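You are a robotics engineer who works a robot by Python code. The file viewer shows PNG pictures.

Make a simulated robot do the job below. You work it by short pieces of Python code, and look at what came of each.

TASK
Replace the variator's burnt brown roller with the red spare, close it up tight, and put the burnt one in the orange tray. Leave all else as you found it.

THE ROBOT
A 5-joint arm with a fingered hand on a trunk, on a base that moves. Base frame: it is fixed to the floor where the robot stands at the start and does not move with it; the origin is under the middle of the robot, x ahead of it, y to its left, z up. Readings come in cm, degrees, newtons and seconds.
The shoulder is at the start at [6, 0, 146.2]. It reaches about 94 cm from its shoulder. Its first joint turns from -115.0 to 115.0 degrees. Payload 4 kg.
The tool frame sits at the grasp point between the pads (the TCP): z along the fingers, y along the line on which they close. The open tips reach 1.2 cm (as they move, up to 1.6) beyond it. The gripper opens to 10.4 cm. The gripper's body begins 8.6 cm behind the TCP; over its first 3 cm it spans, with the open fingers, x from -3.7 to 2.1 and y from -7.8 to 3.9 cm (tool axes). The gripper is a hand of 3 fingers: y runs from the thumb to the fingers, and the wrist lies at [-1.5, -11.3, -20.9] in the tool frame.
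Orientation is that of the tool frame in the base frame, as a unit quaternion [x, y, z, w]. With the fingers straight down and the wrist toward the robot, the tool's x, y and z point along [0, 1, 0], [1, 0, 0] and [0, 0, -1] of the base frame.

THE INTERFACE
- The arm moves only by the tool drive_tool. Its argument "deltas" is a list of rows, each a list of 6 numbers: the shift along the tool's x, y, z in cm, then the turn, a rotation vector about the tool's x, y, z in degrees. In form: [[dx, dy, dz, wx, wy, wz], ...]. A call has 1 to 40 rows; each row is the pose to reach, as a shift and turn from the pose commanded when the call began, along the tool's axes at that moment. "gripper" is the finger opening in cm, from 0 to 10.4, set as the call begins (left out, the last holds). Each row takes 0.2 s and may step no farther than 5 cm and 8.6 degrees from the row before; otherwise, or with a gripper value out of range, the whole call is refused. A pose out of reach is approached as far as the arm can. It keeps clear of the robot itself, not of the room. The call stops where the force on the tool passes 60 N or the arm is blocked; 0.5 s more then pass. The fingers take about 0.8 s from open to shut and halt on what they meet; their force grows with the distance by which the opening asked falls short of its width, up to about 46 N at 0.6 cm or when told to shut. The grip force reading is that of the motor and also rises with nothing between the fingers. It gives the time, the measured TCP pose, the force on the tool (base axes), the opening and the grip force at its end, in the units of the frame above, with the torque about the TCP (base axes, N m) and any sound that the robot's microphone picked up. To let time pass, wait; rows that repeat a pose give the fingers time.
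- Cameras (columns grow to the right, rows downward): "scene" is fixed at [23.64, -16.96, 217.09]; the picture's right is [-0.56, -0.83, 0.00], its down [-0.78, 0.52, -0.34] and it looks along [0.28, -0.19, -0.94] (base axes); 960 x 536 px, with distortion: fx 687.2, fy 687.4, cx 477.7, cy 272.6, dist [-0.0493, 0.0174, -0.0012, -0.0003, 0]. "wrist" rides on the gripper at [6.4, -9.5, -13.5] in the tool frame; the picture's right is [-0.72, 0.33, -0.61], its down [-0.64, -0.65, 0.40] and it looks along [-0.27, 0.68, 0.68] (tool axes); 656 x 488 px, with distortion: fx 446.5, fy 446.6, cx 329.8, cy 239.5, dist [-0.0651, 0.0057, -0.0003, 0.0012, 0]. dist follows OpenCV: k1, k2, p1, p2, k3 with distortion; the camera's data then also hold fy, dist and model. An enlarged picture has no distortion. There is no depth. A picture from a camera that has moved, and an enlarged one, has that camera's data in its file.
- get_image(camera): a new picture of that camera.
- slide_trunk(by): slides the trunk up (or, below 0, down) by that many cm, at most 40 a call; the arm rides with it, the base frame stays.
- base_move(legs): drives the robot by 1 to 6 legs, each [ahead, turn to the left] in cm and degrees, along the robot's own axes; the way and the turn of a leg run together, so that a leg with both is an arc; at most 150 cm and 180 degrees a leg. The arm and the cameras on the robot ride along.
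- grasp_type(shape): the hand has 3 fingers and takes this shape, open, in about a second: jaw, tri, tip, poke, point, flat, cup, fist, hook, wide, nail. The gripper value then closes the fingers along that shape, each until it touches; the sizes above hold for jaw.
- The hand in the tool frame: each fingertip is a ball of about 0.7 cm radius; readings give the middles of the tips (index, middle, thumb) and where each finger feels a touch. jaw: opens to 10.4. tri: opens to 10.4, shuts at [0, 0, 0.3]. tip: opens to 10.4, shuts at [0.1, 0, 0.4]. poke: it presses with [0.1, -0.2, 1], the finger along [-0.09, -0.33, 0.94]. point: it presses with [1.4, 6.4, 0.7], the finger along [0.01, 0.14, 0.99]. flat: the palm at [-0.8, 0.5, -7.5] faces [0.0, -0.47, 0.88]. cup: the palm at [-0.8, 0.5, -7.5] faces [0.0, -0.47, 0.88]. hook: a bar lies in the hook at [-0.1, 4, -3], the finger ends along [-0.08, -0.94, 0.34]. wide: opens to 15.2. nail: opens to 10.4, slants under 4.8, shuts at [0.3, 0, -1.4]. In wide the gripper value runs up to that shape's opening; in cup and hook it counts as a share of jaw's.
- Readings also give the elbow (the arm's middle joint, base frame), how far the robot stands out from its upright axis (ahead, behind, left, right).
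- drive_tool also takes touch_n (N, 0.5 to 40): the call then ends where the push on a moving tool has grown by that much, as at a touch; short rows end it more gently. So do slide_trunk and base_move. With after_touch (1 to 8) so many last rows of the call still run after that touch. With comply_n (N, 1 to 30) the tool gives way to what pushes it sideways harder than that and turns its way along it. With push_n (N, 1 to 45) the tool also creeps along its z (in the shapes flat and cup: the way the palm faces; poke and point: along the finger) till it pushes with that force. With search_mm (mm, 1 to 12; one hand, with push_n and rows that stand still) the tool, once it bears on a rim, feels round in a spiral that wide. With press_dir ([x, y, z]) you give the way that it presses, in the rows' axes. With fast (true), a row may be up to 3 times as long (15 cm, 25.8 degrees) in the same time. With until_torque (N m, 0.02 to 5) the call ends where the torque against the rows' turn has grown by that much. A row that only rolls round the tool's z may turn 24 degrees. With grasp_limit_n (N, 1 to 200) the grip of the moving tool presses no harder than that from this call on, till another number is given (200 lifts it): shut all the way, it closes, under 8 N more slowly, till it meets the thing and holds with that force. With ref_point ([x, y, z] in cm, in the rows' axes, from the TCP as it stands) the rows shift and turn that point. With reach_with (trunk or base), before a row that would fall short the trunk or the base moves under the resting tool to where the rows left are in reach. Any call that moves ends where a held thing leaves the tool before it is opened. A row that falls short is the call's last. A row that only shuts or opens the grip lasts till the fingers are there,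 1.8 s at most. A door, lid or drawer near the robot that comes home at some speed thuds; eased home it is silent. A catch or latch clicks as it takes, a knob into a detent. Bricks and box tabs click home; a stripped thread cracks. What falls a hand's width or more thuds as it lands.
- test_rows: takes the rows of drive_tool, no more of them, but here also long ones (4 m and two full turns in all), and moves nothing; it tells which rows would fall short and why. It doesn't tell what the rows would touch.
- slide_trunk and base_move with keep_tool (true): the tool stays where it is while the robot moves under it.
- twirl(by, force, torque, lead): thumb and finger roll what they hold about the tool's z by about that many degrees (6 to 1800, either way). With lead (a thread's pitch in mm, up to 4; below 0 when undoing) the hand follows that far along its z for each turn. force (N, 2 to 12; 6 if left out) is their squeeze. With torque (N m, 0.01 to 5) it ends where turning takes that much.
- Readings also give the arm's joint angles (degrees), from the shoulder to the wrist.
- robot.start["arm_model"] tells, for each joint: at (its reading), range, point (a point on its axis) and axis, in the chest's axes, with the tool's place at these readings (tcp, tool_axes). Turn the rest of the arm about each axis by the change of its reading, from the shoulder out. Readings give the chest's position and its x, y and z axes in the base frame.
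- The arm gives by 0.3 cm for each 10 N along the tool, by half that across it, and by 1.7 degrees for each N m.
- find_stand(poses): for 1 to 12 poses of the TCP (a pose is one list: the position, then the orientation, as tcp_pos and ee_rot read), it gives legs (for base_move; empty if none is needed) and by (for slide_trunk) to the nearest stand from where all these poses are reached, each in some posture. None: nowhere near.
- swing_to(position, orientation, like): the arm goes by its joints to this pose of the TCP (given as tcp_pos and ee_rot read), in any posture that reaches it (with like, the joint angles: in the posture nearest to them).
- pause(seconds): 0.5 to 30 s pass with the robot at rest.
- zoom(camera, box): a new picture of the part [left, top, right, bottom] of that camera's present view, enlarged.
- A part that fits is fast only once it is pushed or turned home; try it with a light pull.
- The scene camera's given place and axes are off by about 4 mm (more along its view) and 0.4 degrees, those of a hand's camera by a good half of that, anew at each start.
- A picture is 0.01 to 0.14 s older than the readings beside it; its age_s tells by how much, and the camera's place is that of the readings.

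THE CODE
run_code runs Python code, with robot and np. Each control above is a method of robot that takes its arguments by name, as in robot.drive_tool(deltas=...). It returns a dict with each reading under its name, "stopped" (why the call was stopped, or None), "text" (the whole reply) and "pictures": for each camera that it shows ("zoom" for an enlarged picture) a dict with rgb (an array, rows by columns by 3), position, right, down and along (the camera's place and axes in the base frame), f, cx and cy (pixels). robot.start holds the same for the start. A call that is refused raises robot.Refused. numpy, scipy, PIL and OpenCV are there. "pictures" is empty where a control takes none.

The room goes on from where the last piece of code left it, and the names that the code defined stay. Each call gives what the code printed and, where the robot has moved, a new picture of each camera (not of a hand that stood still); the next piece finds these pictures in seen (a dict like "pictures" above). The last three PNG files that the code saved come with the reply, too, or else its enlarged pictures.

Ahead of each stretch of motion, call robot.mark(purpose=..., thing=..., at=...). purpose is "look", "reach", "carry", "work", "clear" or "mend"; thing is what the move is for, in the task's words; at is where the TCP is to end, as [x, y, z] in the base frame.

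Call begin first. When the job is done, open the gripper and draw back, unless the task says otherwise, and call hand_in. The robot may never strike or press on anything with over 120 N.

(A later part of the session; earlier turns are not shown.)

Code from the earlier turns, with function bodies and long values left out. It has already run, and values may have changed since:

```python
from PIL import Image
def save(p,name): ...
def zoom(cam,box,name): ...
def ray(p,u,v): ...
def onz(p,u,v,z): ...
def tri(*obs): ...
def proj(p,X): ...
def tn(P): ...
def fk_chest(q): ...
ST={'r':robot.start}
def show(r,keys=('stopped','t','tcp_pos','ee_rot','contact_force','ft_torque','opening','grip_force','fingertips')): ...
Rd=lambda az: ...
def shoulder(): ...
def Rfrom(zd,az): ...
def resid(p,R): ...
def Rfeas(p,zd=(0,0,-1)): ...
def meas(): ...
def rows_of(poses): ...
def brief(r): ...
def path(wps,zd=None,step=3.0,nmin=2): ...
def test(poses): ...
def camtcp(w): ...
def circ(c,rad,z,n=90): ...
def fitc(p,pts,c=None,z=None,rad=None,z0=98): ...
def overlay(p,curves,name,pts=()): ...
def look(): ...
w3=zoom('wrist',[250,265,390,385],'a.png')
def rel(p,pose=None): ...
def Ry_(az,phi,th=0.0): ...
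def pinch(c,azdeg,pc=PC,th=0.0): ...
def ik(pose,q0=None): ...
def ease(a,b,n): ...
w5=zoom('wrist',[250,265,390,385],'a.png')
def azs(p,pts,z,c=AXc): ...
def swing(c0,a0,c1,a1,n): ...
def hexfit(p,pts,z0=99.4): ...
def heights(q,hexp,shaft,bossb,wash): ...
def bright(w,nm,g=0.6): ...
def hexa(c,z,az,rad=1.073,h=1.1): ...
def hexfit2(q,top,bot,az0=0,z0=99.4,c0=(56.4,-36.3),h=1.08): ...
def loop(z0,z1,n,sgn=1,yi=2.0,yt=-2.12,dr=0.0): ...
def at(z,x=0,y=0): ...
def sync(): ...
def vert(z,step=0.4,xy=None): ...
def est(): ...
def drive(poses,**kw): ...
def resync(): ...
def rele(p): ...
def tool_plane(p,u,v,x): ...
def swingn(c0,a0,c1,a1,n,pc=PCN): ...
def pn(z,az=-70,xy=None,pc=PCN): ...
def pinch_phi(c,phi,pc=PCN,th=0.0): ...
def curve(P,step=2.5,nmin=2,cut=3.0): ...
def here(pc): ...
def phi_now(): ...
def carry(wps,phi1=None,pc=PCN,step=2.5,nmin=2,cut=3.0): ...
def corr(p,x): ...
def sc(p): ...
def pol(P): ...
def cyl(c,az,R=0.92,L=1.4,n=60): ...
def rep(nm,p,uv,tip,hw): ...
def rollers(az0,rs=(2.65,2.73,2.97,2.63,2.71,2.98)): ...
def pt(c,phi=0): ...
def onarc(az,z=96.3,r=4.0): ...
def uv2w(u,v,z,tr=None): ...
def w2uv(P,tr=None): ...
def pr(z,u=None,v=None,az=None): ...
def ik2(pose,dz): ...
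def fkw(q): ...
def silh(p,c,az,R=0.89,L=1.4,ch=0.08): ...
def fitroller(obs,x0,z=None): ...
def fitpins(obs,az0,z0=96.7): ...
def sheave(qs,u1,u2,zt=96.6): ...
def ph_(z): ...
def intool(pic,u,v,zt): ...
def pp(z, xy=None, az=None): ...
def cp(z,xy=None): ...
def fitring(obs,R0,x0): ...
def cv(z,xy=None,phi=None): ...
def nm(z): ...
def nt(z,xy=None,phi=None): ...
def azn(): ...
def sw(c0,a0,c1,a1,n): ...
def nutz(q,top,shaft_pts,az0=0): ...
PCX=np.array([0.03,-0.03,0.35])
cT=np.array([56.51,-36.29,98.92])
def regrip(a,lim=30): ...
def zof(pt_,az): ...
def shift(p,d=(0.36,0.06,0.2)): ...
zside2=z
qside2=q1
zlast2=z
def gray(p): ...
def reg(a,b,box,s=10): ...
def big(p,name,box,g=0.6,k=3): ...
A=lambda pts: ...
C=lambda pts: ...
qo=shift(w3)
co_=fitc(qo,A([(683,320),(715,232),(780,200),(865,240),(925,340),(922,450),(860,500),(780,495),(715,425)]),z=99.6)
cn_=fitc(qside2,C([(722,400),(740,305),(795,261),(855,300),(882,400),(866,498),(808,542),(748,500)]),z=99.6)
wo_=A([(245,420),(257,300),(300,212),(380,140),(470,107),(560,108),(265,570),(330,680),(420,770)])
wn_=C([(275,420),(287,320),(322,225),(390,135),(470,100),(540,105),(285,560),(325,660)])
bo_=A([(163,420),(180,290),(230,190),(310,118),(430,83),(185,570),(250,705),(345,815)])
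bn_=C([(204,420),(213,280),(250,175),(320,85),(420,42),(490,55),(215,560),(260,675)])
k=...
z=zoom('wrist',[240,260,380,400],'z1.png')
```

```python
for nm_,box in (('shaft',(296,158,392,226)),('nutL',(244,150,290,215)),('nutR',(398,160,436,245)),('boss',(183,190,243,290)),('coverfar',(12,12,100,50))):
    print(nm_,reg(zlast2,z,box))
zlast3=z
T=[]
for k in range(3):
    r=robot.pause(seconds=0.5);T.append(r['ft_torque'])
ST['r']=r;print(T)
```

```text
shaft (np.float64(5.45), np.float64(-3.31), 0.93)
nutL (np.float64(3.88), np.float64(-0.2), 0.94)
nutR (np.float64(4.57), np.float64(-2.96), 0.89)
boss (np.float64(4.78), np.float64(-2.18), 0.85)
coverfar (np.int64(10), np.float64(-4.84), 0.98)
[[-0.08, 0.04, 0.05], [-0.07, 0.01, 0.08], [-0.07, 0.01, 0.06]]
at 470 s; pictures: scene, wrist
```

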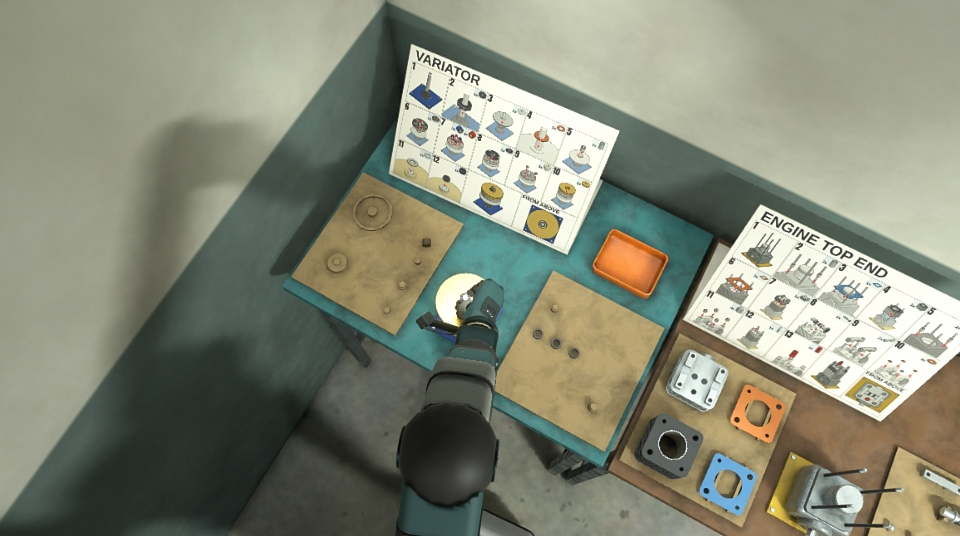

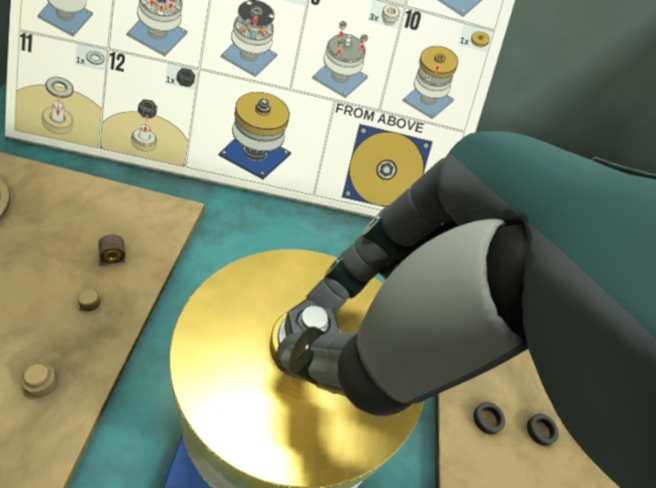

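```python
cT=np.array([56.5,-36.3,98.88])
r=regrip(-13,34)
r=drive(sw(cT,-13,cT,-42,11)+[pinch(cT,-42,PCX)[0]]*2,until_torque=0.3)
z=zoom('wrist',[240,260,380,400],'z1.png');q1=rele(z);bright(z,'z1.png')
```

```text
t 471.4 tcp [ 56.11 -36.42  99.01] z [0.453, 0.132, -0.881] yaz -74.1 F [-0.6, 0.2, 0.3] T [-0.02, 0.0, 0.0] open 2.91 grip 0.0
    mean force: [-0.84, -0.18, -0.31]
    fingertips: [[0.02, 2.11, 0.44], [-0.89, -0.54, -5.0], [0.04, -2.21, 0.3]]
    joint angles: [43.4, 46.8, 0.0, 112.8, 0.0, -24.7, 41.8]
    joints allow a turn about the tool's z of: [0.0, 0.0]
    stops so far: 1
    cmd [ 56.33 -36.37  99.21] est-cmd [ 0.   -0.05 -0.19] F tool [-0.9  -0.06 -0.13]
t 474.6 tcp [ 56.16 -36.16  99.06] z [-0.076, -0.343, -0.936] yaz -12.8 F [0.5, -0.9, 0.7] T [-0.01, 0.0, 0.0] open 2.91 grip 0.0
    fingertips: [[0.02, 2.11, 0.44], [-0.94, -0.33, -4.76], [0.04, -2.21, 0.3]]
    joint angles: [39.2, 45.5, 0.0, 108.0, 0.0, -15.1, -31.8]
    joints allow a turn about the tool's z of: [0.0, 0.0]
    stops so far: 1
    cmd [ 56.55 -36.22  99.22] est-cmd [-0.05  0.01 -0.07] F tool [-0.96  0.69 -0.39]
t 476.1 tcp [ 56.18 -36.33  99.04] z [-0.077, -0.34, -0.937] yaz -13.1 F [0.5, -1.8, 0.0] T [-0.04, -0.09, 0.01] open 1.3 grip 34.5
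    mean force: [0.9, -0.32, 0.13]
    fingertips: [[0.15, 1.37, 0.39], [-0.75, -0.32, -5.14], [0.0, -1.42, 0.21]]
    touch: [[0.07, 0.89, 0.42], -, [0.04, -0.97, 0.22]]
    joint angles: [39.2, 45.6, 0.0, 107.9, 0.0, -15.1, -31.7]
    joints allow a turn about the tool's z of: [0.0, 0.0]
    stops so far: 1
    cmd [ 56.55 -36.22  99.22] est-cmd [-0.02 -0.01 -0.12] F tool [-0.15  0.95 -0.08]
t 478.9 tcp [ 56.2  -36.31  99.03] z [0.016, 0.018, -1.0] yaz -42.1 F [4.4, 1.1, 0.3] T [-0.04, -0.03, 0.12] open 1.23 grip 34.2
    mean force: [3.9, 0.12, 0.23]
    fingertips: [[0.15, 1.37, 0.39], [-0.78, -0.18, -5.9], [-0.02, -1.41, 0.23]]
    touch: [[0.05, 0.9, 0.42], -, [-0.03, -1.08, 0.18]]
    joint angles: [41.5, 45.8, 0.0, 105.1, 0.0, -8.0, 2.6]
    joints allow a turn about the tool's z of: [0.0, 0.0]
    stops so far: 1
    cmd [ 56.5  -36.35  99.23] est-cmd [ 0.02 -0.04 -0.06] F tool [ 2.7   2.82 -0.16]
at 479 s; pictures: scene, wrist, z1.png
```

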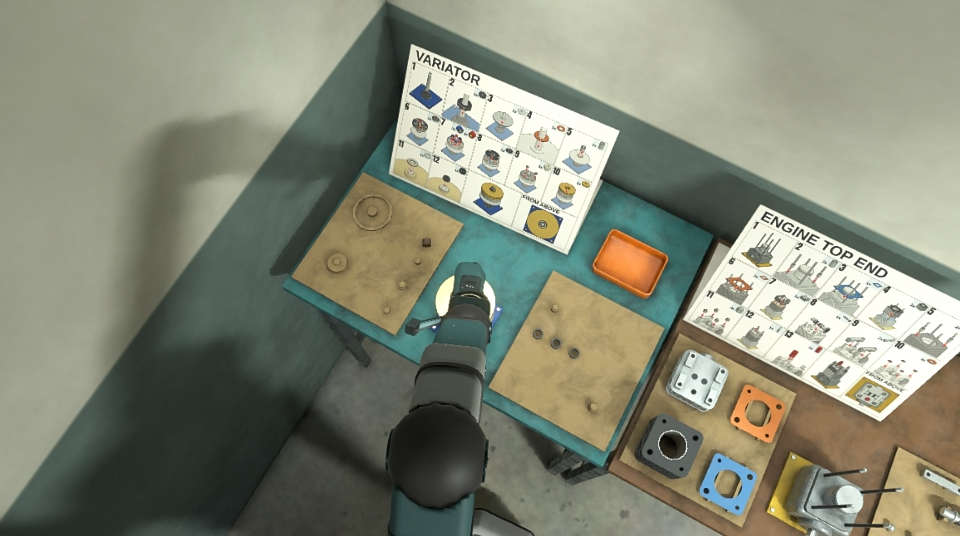

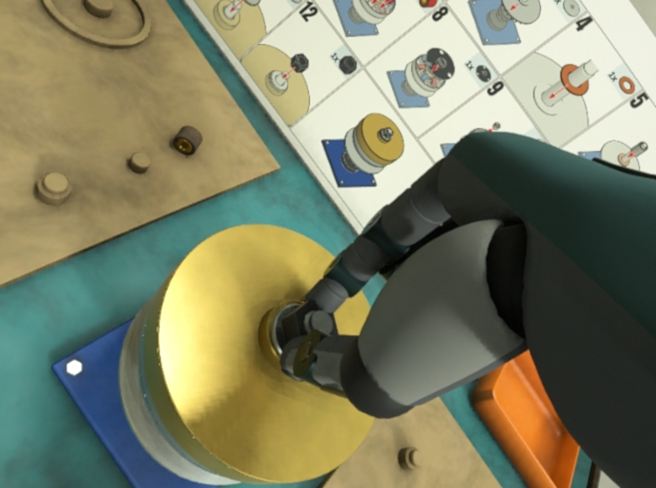

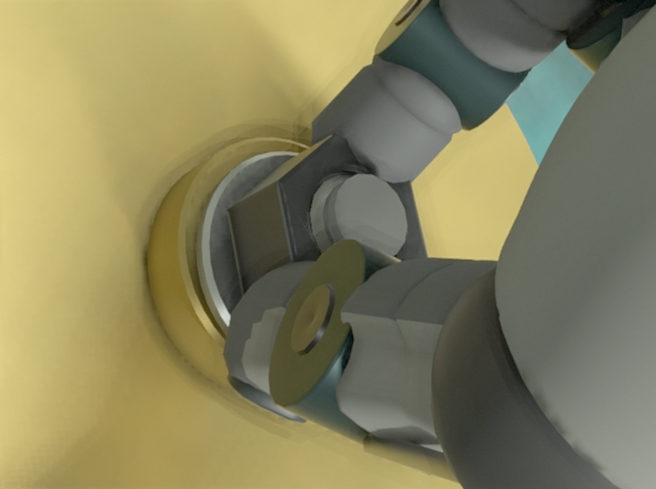

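```python
r=drive(sw(cT,-42,cT,-74,12)+[pinch(cT,-74,PCX)[0]]*2,until_torque=0.25)
z=zoom('wrist',[240,260,380,400],'z1.png');q1=rele(z);bright(z,'z1.png')
```

```text
t 481.8 tcp [ 55.99 -36.41  99.03] z [0.45, 0.131, -0.884] yaz -73.8 F [1.8, -0.1, 0.4] T [-0.1, 0.01, 0.18] open 1.16 grip 33.9
    mean force: [2.39, 0.45, 0.77]
    fingertips: [[0.17, 1.38, 0.51], [-0.78, -0.18, -5.9], [-0.07, -1.24, 0.16]]
    touch: [[0.0, 1.05, 0.41], -, [0.0, -0.89, 0.19]]
    joint angles: [43.3, 46.6, 0.0, 112.9, 0.0, -24.6, 41.4]
    joints allow a turn about the tool's z of: [0.0, 0.0]
    stops so far: 1
    cmd [ 56.32 -36.38  99.17] est-cmd [ 0.04  0.06 -0.05] F tool [2.5  0.23 0.46]
at 482 s; pictures: scene, wrist, z1.png
```

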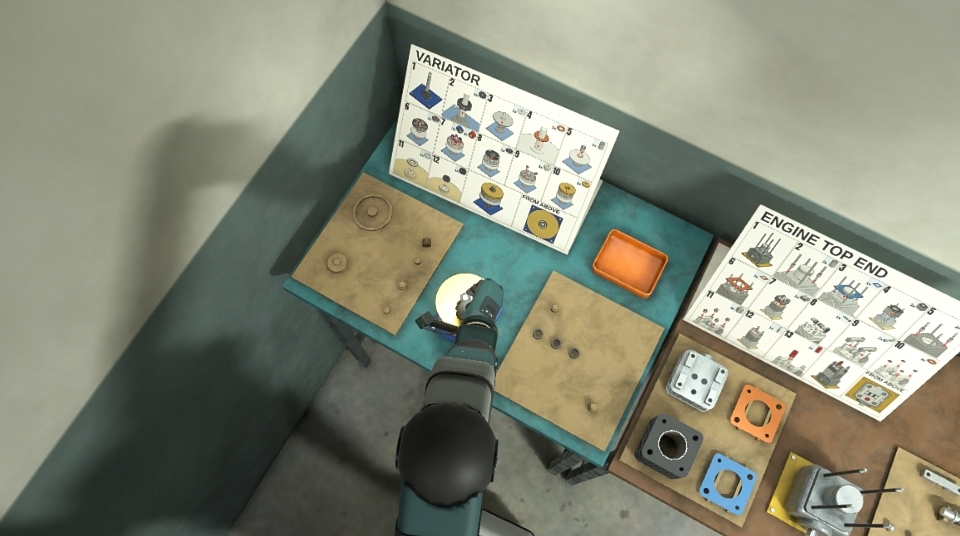

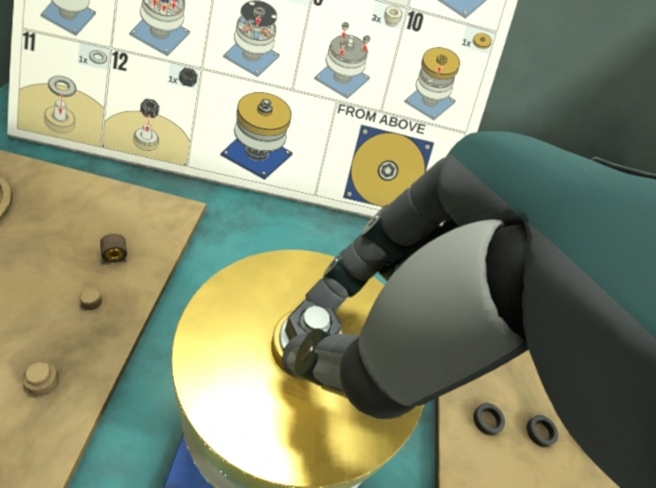

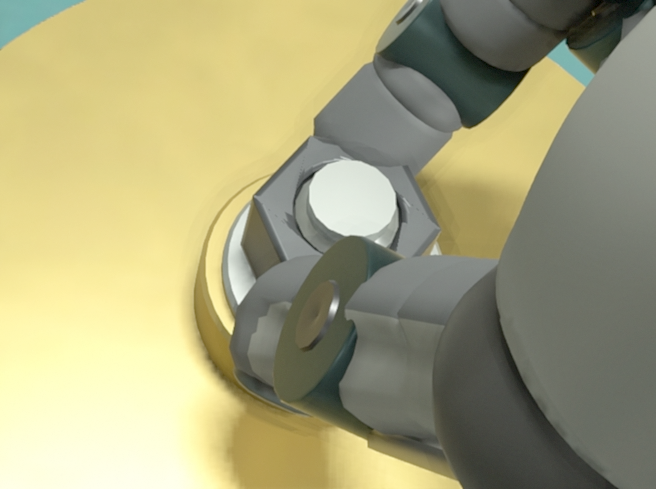

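```python
x=nutz(q1,[(311,138),(254,195),(407,165),(440,230),(286,262)],[(309,199),(315,174),(343,160),(375,169),(396,202),(391,226),(319,224)])
cT=np.array([56.5,-36.3,98.86])
r=regrip(-6,36)
r=drive(sw(cT,-6,cT,-40,13)+[pinch(cT,-40,PCX)[0]]*2,until_torque=0.36)
z=zoom('wrist',[240,260,380,400],'z1.png');q1=rele(z);bright(z,'z1.png')
```

```text
shaft [ 56.4  -36.33] e 0.032 nut top z 99.30 corner az 27.4 err 11.8
t 483.1 tcp [ 56.04 -36.49  98.89] z [0.448, 0.132, -0.884] yaz -74.0 F [0.0, -0.8, 0.4] T [-0.01, -0.02, 0.03] open 2.84 grip 0.0
    mean force: [1.07, -0.26, 0.52]
    fingertips: [[-0.07, 2.12, 0.37], [-0.91, -0.29, -5.03], [0.0, -2.1, 0.3]]
    joint angles: [43.4, 46.7, 0.0, 112.9, 0.0, -24.6, 41.5]
    joints allow a turn about the tool's z of: [0.0, 0.0]
    stops so far: 1
    cmd [ 56.32 -36.38  99.17] est-cmd [-0.05  0.01 -0.14] F tool [ 1.09  0.54 -0.01]
t 486.7 tcp [ 56.17 -36.19  98.97] z [-0.048, -0.457, -0.888] yaz -5.9 F [0.0, -0.1, -0.1] T [0.0, 0.02, 0.02] open 2.87 grip 0.0
    fingertips: [[-0.07, 2.12, 0.37], [-0.85, -0.39, -4.68], [0.0, -2.1, 0.3]]
    joint angles: [38.7, 45.6, 0.0, 110.2, 0.0, -20.6, -40.5]
    joints allow a turn about the tool's z of: [0.0, 0.0]
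    stops so far: 1
    cmd [ 56.54 -36.17  99.19] est-cmd [-0.06 -0.09  0.01] F tool [-0.04  0.01  0.13]
t 488.2 tcp [ 56.24 -36.34  99.09] z [-0.046, -0.455, -0.889] yaz -6.0 F [0.1, -1.5, -0.9] T [-0.02, -0.1, 0.05] open 1.24 grip 36.4
    mean force: [0.79, -0.39, 0.04]
    fingertips: [[0.1, 1.29, 0.42], [-0.85, -0.35, -5.28], [-0.01, -1.34, 0.26]]
    touch: [[0.03, 0.98, 0.42], -, [-0.03, -0.99, 0.15]]
    joint angles: [38.6, 45.7, 0.0, 110.2, 0.0, -20.8, -40.4]
    joints allow a turn about the tool's z of: [0.0, 0.0]
    stops so far: 1
    cmd [ 56.54 -36.17  99.19] est-cmd [ 0.02 -0.02 -0.04] F tool [-0.29  0.83  0.1 ]
t 491.5 tcp [ 56.44 -36.31  99.05] z [0.004, -0.005, -1.0] yaz -40.1 F [6.1, 0.2, 2.0] T [-0.14, -0.2, 0.12] open 0.64 grip 35.6
    mean force: [4.86, -0.52, 1.93]
    fingertips: [[0.19, 0.79, 0.43], [-0.78, -0.14, -5.87], [-0.8, -1.11, 0.1]]
    touch: [[0.12, 0.74, 0.59], -, [-0.7, -0.86, 0.09]]
    joint angles: [41.2, 45.9, 0.0, 105.0, 0.0, -8.2, 0.2]
    joints allow a turn about the tool's z of: [0.0, 0.0]
    stops so far: 1
    cmd [ 56.5  -36.34  99.21] est-cmd [ 0.16  0.05 -0.08] F tool [ 2.73  4.06 -1.93]
at 492 s; pictures: scene, wrist, z1.png
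```

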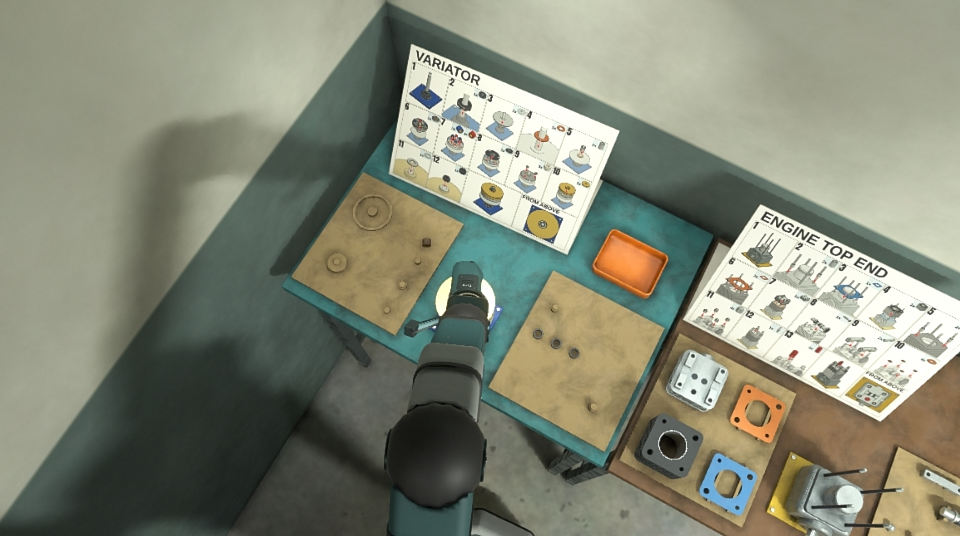

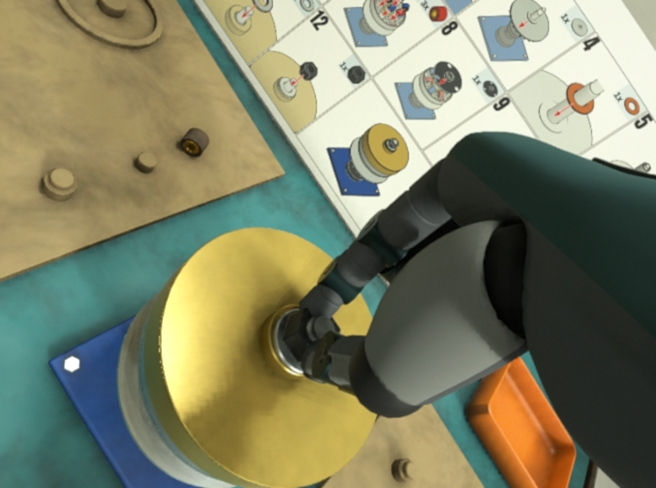

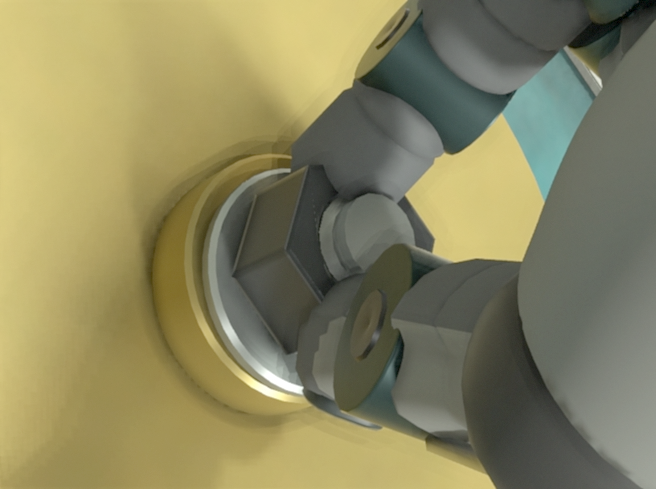

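```python
r=drive([ST['cmd']],gripper=2.7)
z=zoom('wrist',[260,280,360,370],'z1.png');q1=rele(z);bright(z,'z1.png')
```

```text
t 493.6 tcp [ 56.36 -36.32  99.04] z [0.009, -0.005, -1.0] yaz -39.9 F [-0.1, -0.9, 1.0] T [0.0, -0.03, 0.0] open 2.93 grip 0.1
    mean force: [-0.66, -1.24, 0.52]
    fingertips: [[0.09, 2.08, 0.39], [-0.74, -0.38, -4.83], [-0.01, -2.21, 0.29]]
    joint angles: [41.1, 45.9, 0.0, 105.0, 0.0, -8.6, 0.3]
    joints allow a turn about the tool's z of: [0.0, 0.0]
    stops so far: 1
    cmd [ 56.5  -36.34  99.21] est-cmd [ 0.34  0.04 -0.  ] F tool [-1.37  0.29 -0.52]
at 494 s; pictures: scene, wrist, z1.png
```

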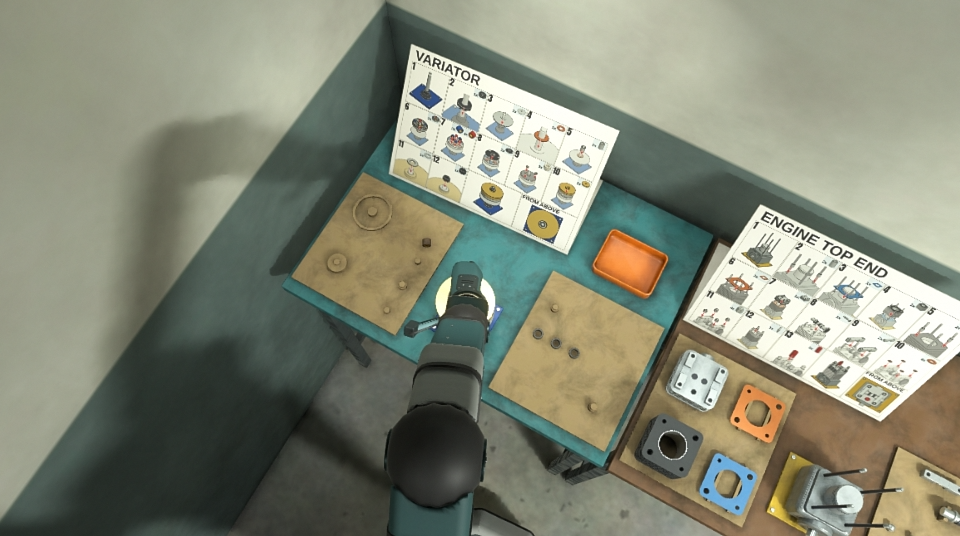

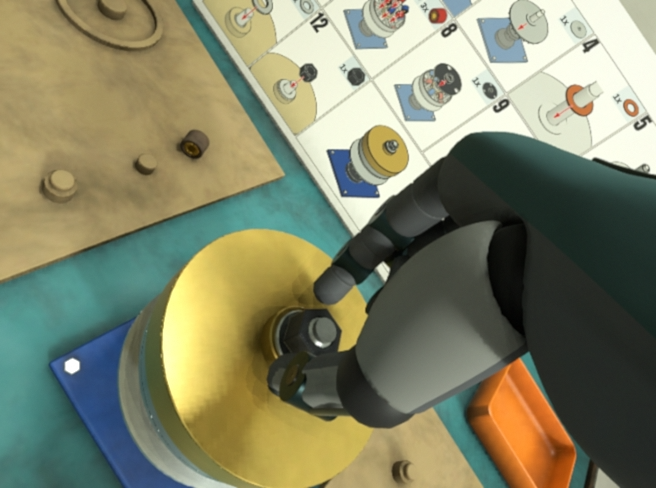

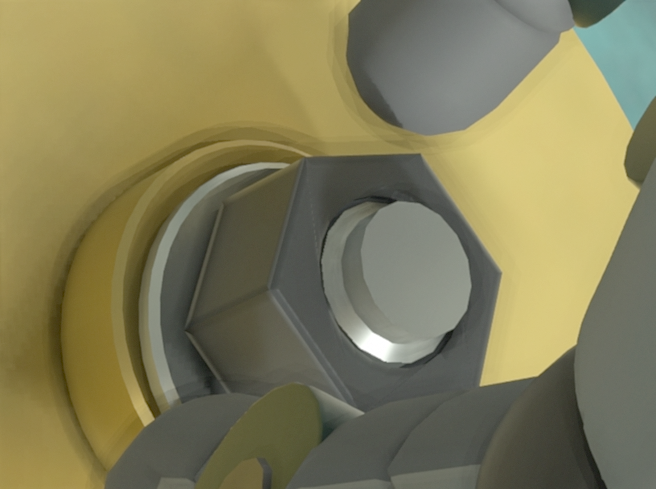

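```python
sp=[(360,258),(373,220),(405,202),(445,218),(470,265),(464,312),(432,338),(392,326),(369,296)]
x=nutz(q1,[(304,157),(420,153),(501,272),(270,289)],sp)
ztight1=z
print(est()[0],ST['cmd'][0])
```

```text
shaft [ 56.51 -36.46] e 0.025 nut top z 99.29 corner az 29.9 err 2.4
[ 56.84 -36.3   99.21] [ 56.5  -36.34  99.21]
at 494 s; pictures: none, as the robot has not moved
```

```python
for a in (4,0,-4,-76,-78,-80,-84):
    ps,ph=pinch(cT,a,PCX)
    t=robot.test_rows(deltas=rows_of([ps]))['text'].split('\n')[0]
    print(a,round(ph,1),t[:160])
am=robot.start['arm_model'];print(am if len(str(am))<2500 else str(am)[:2500])
```

```text
4 -39.8 every row is in reach
0 -34.1 every row is in reach
-4 -29.3 every row is in reach
-76 30.5 every row is in reach
-78 33.0 every row is in reach
-80 35.8 every row is in reach
-84 42.2 would fall short: row 1 (row 1: the arm can't take that pose from this posture; short by 0.4 cm and 46.0 degrees; another posture of the arm reaches the last po
{'at': [66.97, 92.95, 0.0, 137.43, 0.0, -115.17, 2.72], 'range': [[-112.0, 112.0], [-18.0, 155.0], [0.0, 0.0], [2.0, 147.0], [0.0, 0.0], [-115.0, 115.0], [-172.0, 172.0]], 'point': [[6.0, 0.0, -9.99], [6.0, 0.01, 0.01], [9.98, -9.35, -0.52], [19.18, -31.01, -5.47], [16.7, -25.16, -15.58], [9.43, -8.07, -30.96], [11.91, -13.89, -33.95]], 'axis': [[0.0, 0.0, -1.0], [0.9203, 0.3912, 0.0], [0.0, 0.0, 0.0], [0.9203, 0.3912, 0.0], [0.0, 0.0, 0.0], [0.9203, 0.3912, 0.0], [0.3539, -0.8327, -0.4258]], 'slides': [False, False, False, False, False, False, False], 'tcp': [18.73, -25.66, -44.11], 'tool_axes': [[0.9272, 0.3722, 0.0429], [0.311, -0.8286, 0.4655], [0.2088, -0.4183, -0.884]]}
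at 494 s; pictures: scene, wrist
```

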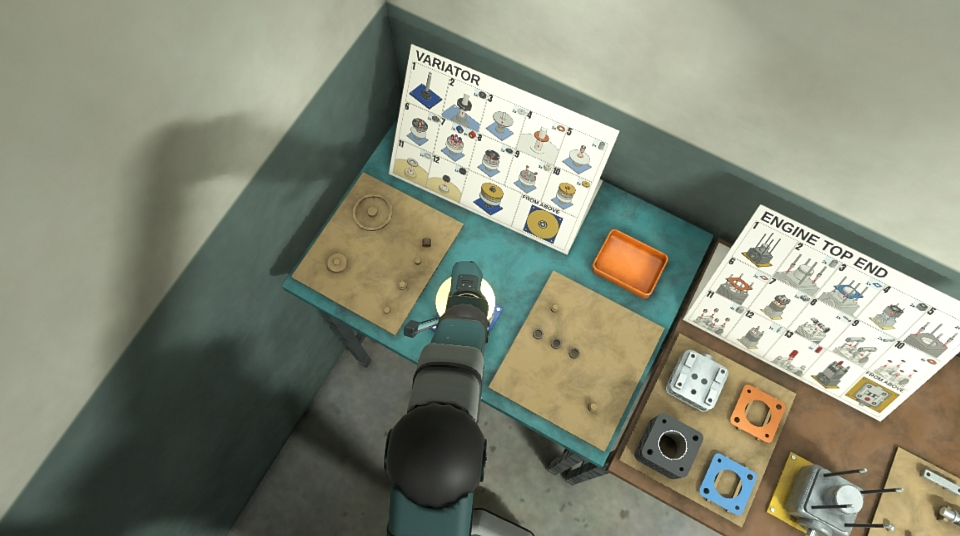

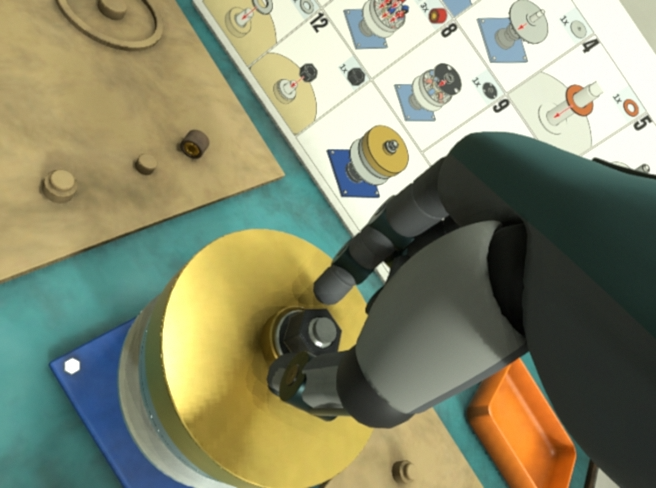

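```python
cT=np.array([56.5,-36.3,98.85])
robot.mark(purpose='work',thing='nut (tighten)',at=pinch(cT,-76,PCX)[0][0].tolist())
r=drive(sw(here(PCX),azn(),cT,-59,6)+[pinch(cT,-59,PCX)[0]])
r=drive([ST['cmd']],gripper=0,grasp_limit_n=34)
if r['grip_force']<28: r=drive([ST['cmd']]*3)
a=-59;log=[]
for b in (-66,-70,-73,-76):
    r=drive(sw(cT,a,cT,b,3 if a==-59 else 2)+[pinch(cT,b,PCX)[0]]);a=b
    ft=np.array(r['fingertips']);log.append((b,r['ft_torque'][2],ft[0,0],ft[2,0]))
    if r['stopped'] or r['ft_torque'][2]>0.3 or ft[2,0]<-0.4: break
print(log)
z=zoom('wrist',[240,260,380,400],'z1.png');q1=rele(z);bright(z,'z1.png')
```

```text
t 495.2 tcp [ 56.07 -36.45  98.96] z [0.204, 0.126, -0.971] yaz -59.0 F [0.5, -0.8, -0.1] T [0.01, 0.0, 0.02] open 2.95 grip 0.1
    fingertips: [[0.09, 2.08, 0.39], [-0.97, -0.34, -4.74], [0.03, -2.2, 0.29]]
    joint angles: [42.7, 45.8, 0.0, 107.7, 0.0, -12.6, 22.4]
    joints allow a turn about the tool's z of: [0.0, 0.0]
    stops so far: 1
    cmd [ 56.42 -36.38  99.18] est-cmd [ 0.01 -0.14 -0.01] F tool [-0.01  0.94  0.1 ]
t 496.8 tcp [ 56.03 -36.44  98.91] z [0.202, 0.126, -0.971] yaz -59.0 F [-0.8, 1.6, 0.3] T [-0.02, -0.01, -0.02] open 1.27 grip 33.6
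    mean force: [-0.07, 0.42, 0.21]
    fingertips: [[0.08, 1.29, 0.36], [-0.84, -0.4, -5.25], [0.15, -1.4, 0.28]]
    touch: [[0.06, 1.01, 0.28], -, [0.0, -0.94, 0.33]]
    joint angles: [42.7, 45.9, 0.0, 107.8, 0.0, -12.7, 22.4]
    joints allow a turn about the tool's z of: [0.0, 0.0]
    stops so far: 1
    cmd [ 56.42 -36.38  99.18] est-cmd [-0.07 -0.07 -0.15] F tool [ 0.2  -0.4  -0.17]
t 497.9 tcp [ 56.   -36.47  98.87] z [0.311, 0.138, -0.94] yaz -66.1 F [1.4, 0.7, 0.1] T [0.03, 0.05, 0.05] open 1.23 grip 33.7
    fingertips: [[0.08, 1.29, 0.36], [-0.85, -0.37, -5.88], [-0.21, -1.29, 0.22]]
    touch: [[0.11, 1.01, 0.31], -, [-0.14, -0.85, 0.28]]
    joint angles: [43.0, 46.0, 0.0, 110.0, 0.0, -17.2, 31.2]
    joints allow a turn about the tool's z of: [0.0, 0.0]
    stops so far: 1
    cmd [ 56.38 -36.39  99.17] est-cmd [-0.04  0.04 -0.12] F tool [ 1.5  -0.07  0.44]
t 499.3 tcp [ 55.98 -36.45  98.85] z [0.377, 0.138, -0.916] yaz -69.9 F [0.8, 2.3, 0.5] T [0.02, 0.01, 0.12] open 1.26 grip 33.8
    fingertips: [[0.11, 1.24, 0.43], [-0.85, -0.37, -5.88], [-0.21, -1.29, 0.22]]
    touch: [[0.05, 0.99, 0.24], -, [-0.1, -0.89, 0.28]]
    joint angles: [43.2, 46.3, 0.0, 111.3, 0.0, -20.7, 36.2]
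    joints allow a turn about the tool's z of: [0.0, 0.0]
    stops so far: 1
    cmd [ 56.35 -36.39  99.16] est-cmd [ 0.04 -0.04 -0.08] F tool [ 1.61 -1.89  0.16]
t 500.2 tcp [ 55.95 -36.51  98.92] z [0.432, 0.134, -0.892] yaz -73.0 F [-1.1, 1.8, 0.0] T [-0.01, 0.03, 0.04] open 1.04 grip 34.3
    fingertips: [[0.04, 0.99, 0.25], [-0.85, -0.37, -5.88], [-0.03, -1.06, 0.24]]
    touch: [[0.01, 0.97, 0.4], -, [-0.08, -0.98, 0.36]]
    joint angles: [43.4, 46.6, 0.0, 112.5, 0.0, -23.8, 40.3]
    joints allow a turn about the tool's z of: [0.0, 0.0]
    stops so far: 1
    cmd [ 56.33 -36.38  99.15] est-cmd [-0.01 -0.08 -0.06] F tool [-0.47 -2.04 -0.24]
t 500.8 tcp [ 55.96 -36.47  98.93] z [0.49, 0.123, -0.863] yaz -76.0 F [-2.4, 1.3, 1.1] T [0.08, 0.07, 0.1] open 0.97 grip 33.6
    fingertips: [[0.04, 0.99, 0.25], [-0.85, -0.37, -5.88], [-0.05, -1.01, 0.23]]
    touch: [[0.08, 1.04, 0.41], -, [-0.11, -1.02, 0.35]]
    joint angles: [43.5, 47.1, 0.0, 113.7, 0.0, -27.3, 44.2]
    joints allow a turn about the tool's z of: [0.0, 0.0]
    stops so far: 1
    cmd [ 56.31 -36.38  99.14] est-cmd [-0.02 -0.05 -0.09] F tool [-1.18 -1.84 -1.97]
[(-66, 0.05, np.float64(0.08), np.float64(-0.21)), (-70, 0.12, np.float64(0.11), np.float64(-0.21)), (-73, 0.04, np.float64(0.04), np.float64(-0.03)), (-76, 0.1, np.float64(0.04), np.float64(-0.05))]
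at 501 s; pictures: scene, wrist, z1.png
```

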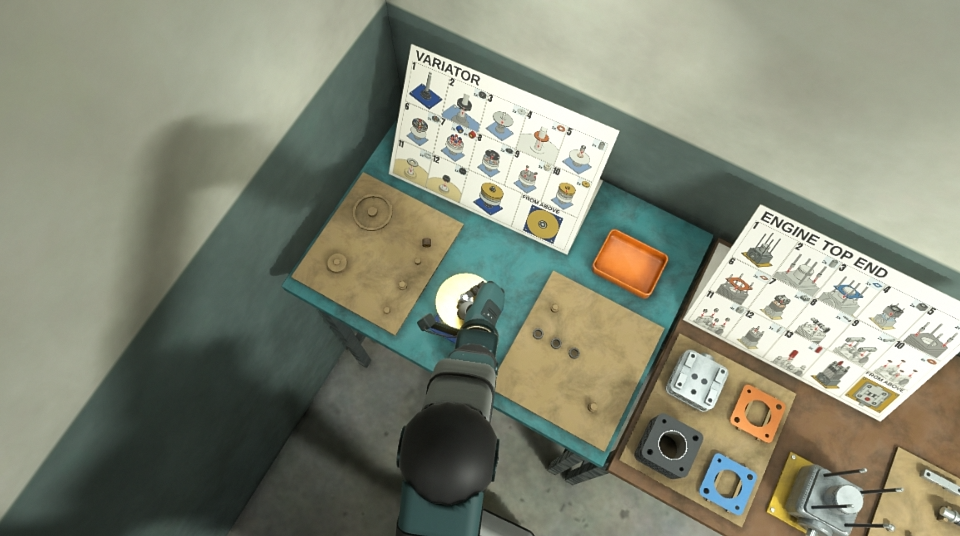

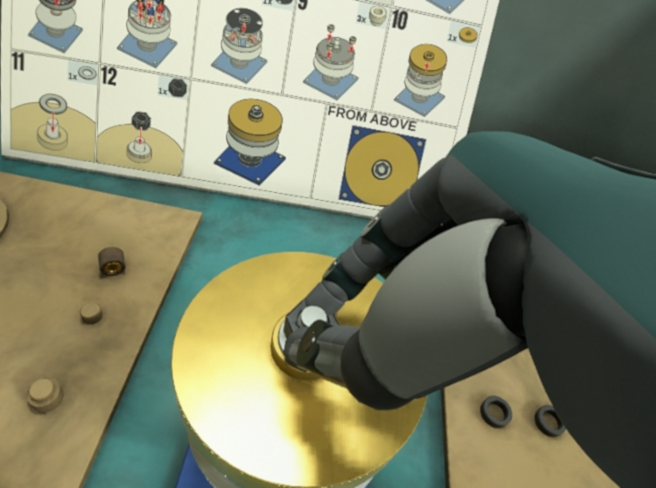

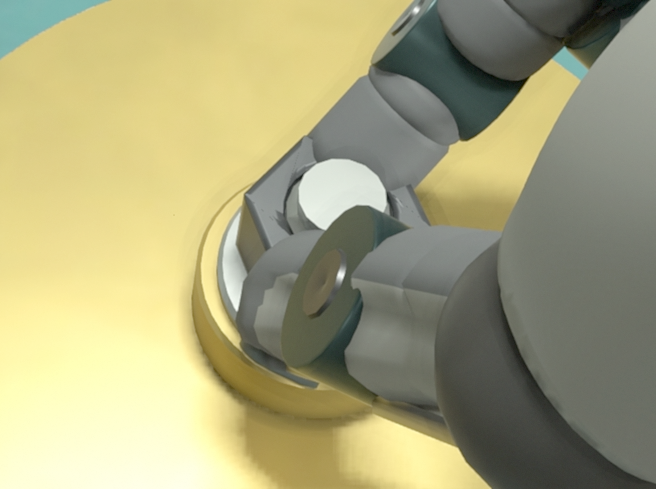

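```python
x=nutz(q1,[(306,137),(245,194),(413,186)],[(298,197),(305,172),(333,158),(365,167),(387,200),(308,222)])
cT=np.array([56.52,-36.3,98.8])
r=drive([ST['cmd']],gripper=2.7)
r=drive(sw(here(PCX),azn(),cT,-3,16)+[pinch(cT,-3,PCX)[0]])
z=zoom('wrist',[260,280,360,370],'z1.png');q1=rele(z);bright(z,'z1.png')
```

```text
shaft [ 56.4  -36.34] e 0.02 nut top z 99.00 corner az 15.7 err 11.4
t 502.5 tcp [ 55.91 -36.5   98.98] z [0.491, 0.12, -0.863] yaz -76.1 F [-0.3, -0.2, 0.8] T [0.0, 0.0, 0.01] open 2.52 grip 0.0
    mean force: [-0.48, 0.24, 0.66]
    fingertips: [[0.03, 2.07, 0.34], [-0.87, -0.38, -4.72], [-0.05, -2.16, 0.33]]
    joint angles: [43.6, 47.2, 0.0, 113.6, 0.0, -27.4, 44.2]
    joints allow a turn about the tool's z of: [0.0, 0.0]
    stops so far: 1
    cmd [ 56.31 -36.38  99.14] est-cmd [-0.03 -0.17 -0.11] F tool [-0.02 -0.35 -0.78]
t 506.1 tcp [ 56.19 -36.22  98.95] z [-0.027, -0.507, -0.861] yaz -3.0 F [-1.3, -0.2, -0.9] T [-0.02, 0.02, 0.0] open 2.51 grip 0.1
    fingertips: [[0.03, 2.07, 0.34], [-0.87, -0.38, -4.72], [-0.05, -2.16, 0.33]]
    joint angles: [38.4, 45.9, 0.0, 111.3, 0.0, -23.6, -44.4]
    joints allow a turn about the tool's z of: [0.0, 0.0]
    stops so far: 1
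    cmd [ 56.56 -36.15  99.12] est-cmd [-0.08 -0.03 -0.03] F tool [ 0.23 -1.29  0.91]
at 506 s; pictures: scene, wrist, z1.png
```

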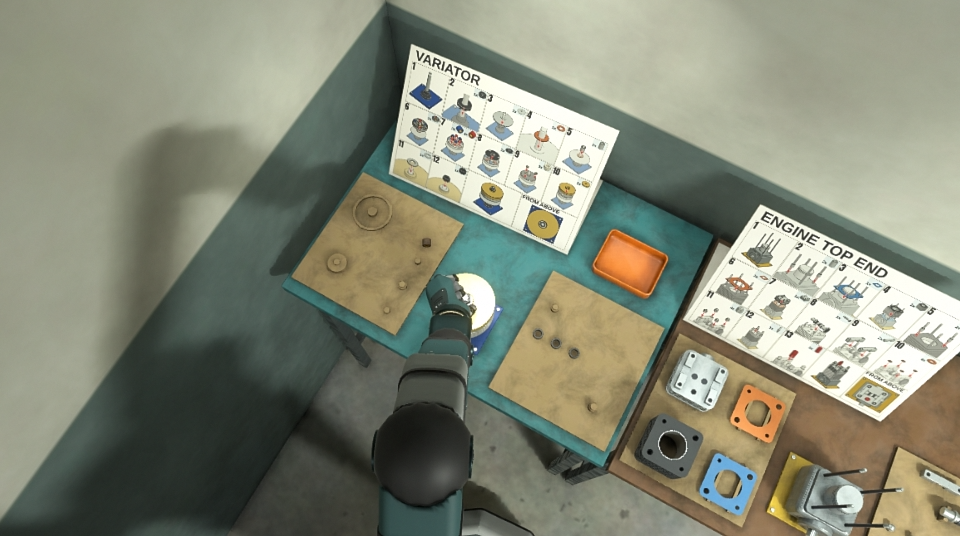

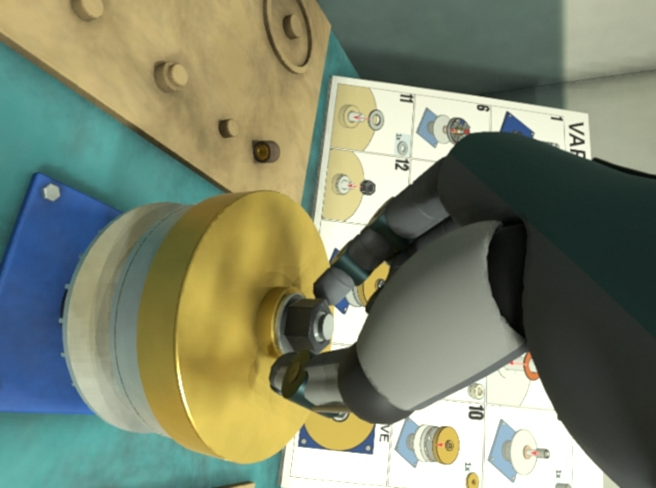

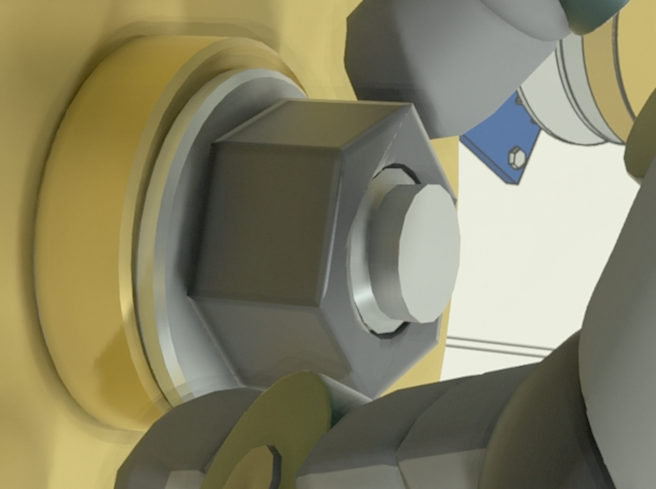

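```python
sp=[(397,250),(406,205),(429,183),(452,203),(460,250),(452,300),(426,324),(404,300)]
x=nutz(q1,[(411,103),(339,147),(321,303),(439,343),(374,399)],sp);ztight2=z
r=drive([ST['cmd']],gripper=0,grasp_limit_n=23)
if r['grip_force']<19: r=drive([ST['cmd']]*3)
r=drive(sw(cT,-3,cT,-22,6),until_torque=0.38)
z=zoom('wrist',[240,260,380,400],'z1.png');q1=rele(z);bright(z,'z1.png')
```

```text
shaft [ 56.53 -36.35] e 0.044 nut top z 99.29 corner az 26.4 err 4.3
t 507.4 tcp [ 56.22 -36.19  98.92] z [-0.025, -0.504, -0.863] yaz -3.1 F [-1.1, -2.3, 1.9] T [-0.05, -0.13, 0.09] open 1.07 grip 23.6
    mean force: [0.31, -0.46, 0.77]
    fingertips: [[0.17, 1.1, 0.39], [-0.96, -0.3, -5.19], [0.06, -1.06, 0.25]]
    touch: [[0.13, 1.27, 0.86], -, [-0.02, -0.85, 0.21]]
    joint angles: [38.3, 46.0, 0.0, 111.4, 0.0, -23.9, -44.3]
    joints allow a turn about the tool's z of: [0.0, 0.0]
    stops so far: 1
    cmd [ 56.56 -36.15  99.12] est-cmd [-0.05  0.08 -0.11] F tool [-0.77  0.33 -0.44]
t 509.3 tcp [ 56.32 -36.18  98.97] z [-0.082, -0.212, -0.974] yaz -21.7 F [1.7, 1.0, 0.3] T [-0.02, -0.11, 0.12] open 0.78 grip 11.2
    fingertips: [[0.1, 0.97, 0.49], [-0.95, -0.22, -5.92], [-0.37, -1.12, 0.19]]
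    touch: [[0.23, 1.05, 0.77], -, [-0.39, -0.97, 0.29]]
    joint angles: [39.8, 45.7, 0.0, 106.0, 0.0, -10.7, -20.9]
    joints allow a turn about the tool's z of: [0.0, 0.0]
    stops so far: 1
    cmd [ 56.57 -36.27  99.15] est-cmd [ 0.04  0.11 -0.06] F tool [ 1.46  1.2  -0.64]
at 509 s; pictures: scene, wrist, z1.png
```

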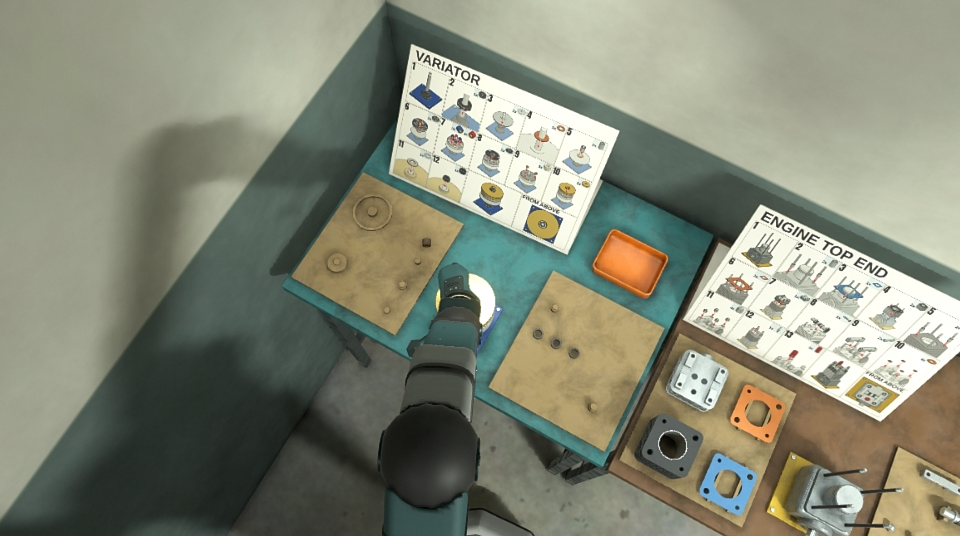

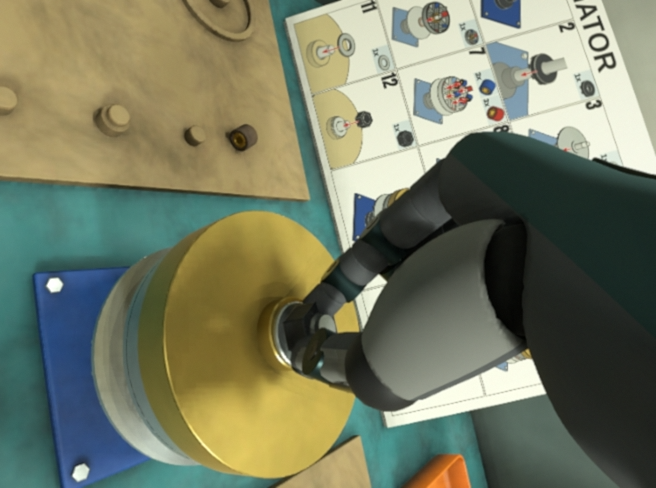

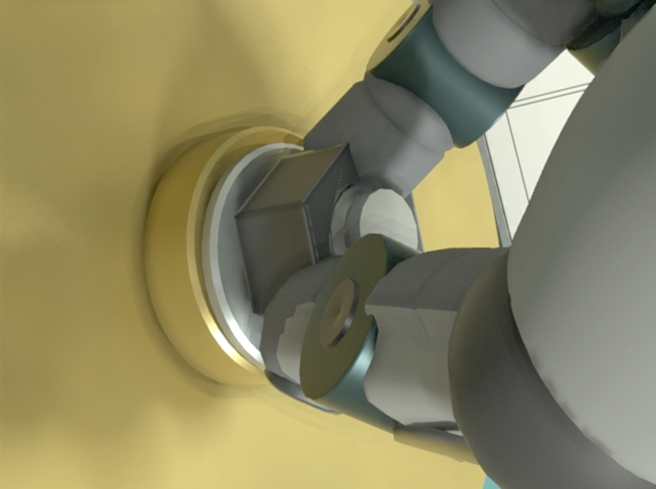

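```python
cT=np.array([56.5,-36.33,98.92])
r=drive([ST['cmd']],gripper=2.5)
r=drive(sw(here(PCX),azn(),cT,-4,6)+[pinch(cT,-4,PCX)[0]])
z=zoom('wrist',[260,280,360,370],'z2.png');q1=rele(z);bright(z,'z2.png');ztight3=z
r=drive([ST['cmd']],gripper=0,grasp_limit_n=15)
if r['grip_force']<12: r=drive([ST['cmd']]*3)
ft=np.array(r['fingertips'])
if ft[0,1]-ft[2,1]>2.5:
    r=drive(sw(cT,-4,cT,-24,6),until_torque=0.38)
z=zoom('wrist',[240,260,380,400],'z1.png');bright(z,'z1.png')
```

```text
t 510.6 tcp [ 56.17 -36.42  98.99] z [-0.089, -0.209, -0.974] yaz -21.9 F [0.0, 0.5, 0.6] T [0.01, -0.06, 0.01] open 2.75 grip 0.1
    mean force: [0.74, 0.34, 0.44]
    fingertips: [[-0.01, 2.0, 0.43], [-0.91, -0.37, -4.9], [-0.09, -2.1, 0.25]]
    joint angles: [39.9, 45.7, 0.0, 105.8, 0.0, -10.3, -21.0]
    joints allow a turn about the tool's z of: [0.0, 0.0]
    stops so far: 1
    cmd [ 56.57 -36.27  99.15] est-cmd [-0.01  0.01 -0.03] F tool [ 0.48  0.56 -0.56]
t 512.2 tcp [ 56.18 -36.31  99.  ] z [-0.035, -0.49, -0.871] yaz -4.0 F [-0.5, 0.0, -0.4] T [0.02, 0.01, 0.0] open 2.71 grip 0.1
    fingertips: [[-0.01, 2.0, 0.43], [-0.81, -0.4, -4.8], [-0.09, -2.1, 0.25]]
    joint angles: [38.5, 45.9, 0.0, 111.0, 0.0, -22.8, -43.2]
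    joints allow a turn about the tool's z of: [0.0, 0.0]
    stops so far: 1
    cmd [ 56.54 -36.19  99.24] est-cmd [-0.1  -0.   -0.21] F tool [ 0.17 -0.5   0.37]
t 513.5 tcp [ 56.19 -36.36  98.98] z [-0.035, -0.49, -0.871] yaz -4.0 F [-0.3, -1.1, 0.0] T [-0.03, 0.0, 0.01] open 1.47 grip 15.4
    mean force: [-0.06, -0.09, 0.18]
    fingertips: [[0.01, 1.54, 0.41], [-0.82, -0.38, -5.02], [-0.05, -1.42, 0.26]]
    touch: [[-0.02, 0.97, 0.36], -, [0.05, -0.91, 0.25]]
    joint angles: [38.6, 45.9, 0.0, 110.9, 0.0, -22.7, -43.1]
    joints allow a turn about the tool's z of: [0.0, 0.0]
    stops so far: 1
    cmd [ 56.54 -36.19  99.24] est-cmd [-0.12 -0.11 -0.18] F tool [-0.17 -0.05 -0.11]
t 515.1 tcp [ 56.12 -36.31  98.99] z [-0.082, -0.177, -0.981] yaz -24.0 F [-1.1, 0.1, -0.5] T [0.01, -0.11, 0.11] open 1.24 grip 14.9
    fingertips: [[0.18, 1.13, 0.32], [-0.93, -0.28, -5.83], [-0.26, -1.19, 0.22]]
    touch: [[0.1, 1.12, 0.52], -, [-0.25, -0.95, 0.34]]
    joint angles: [40.1, 45.8, 0.0, 105.4, 0.0, -9.4, -18.5]
    joints allow a turn about the tool's z of: [0.0, 0.0]
    stops so far: 1
    cmd [ 56.54 -36.31  99.27] est-cmd [-0.02  0.03 -0.21] F tool [-0.25 -1.05  0.56]
at 515 s; pictures: scene, wrist, z2.png, z1.png
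```

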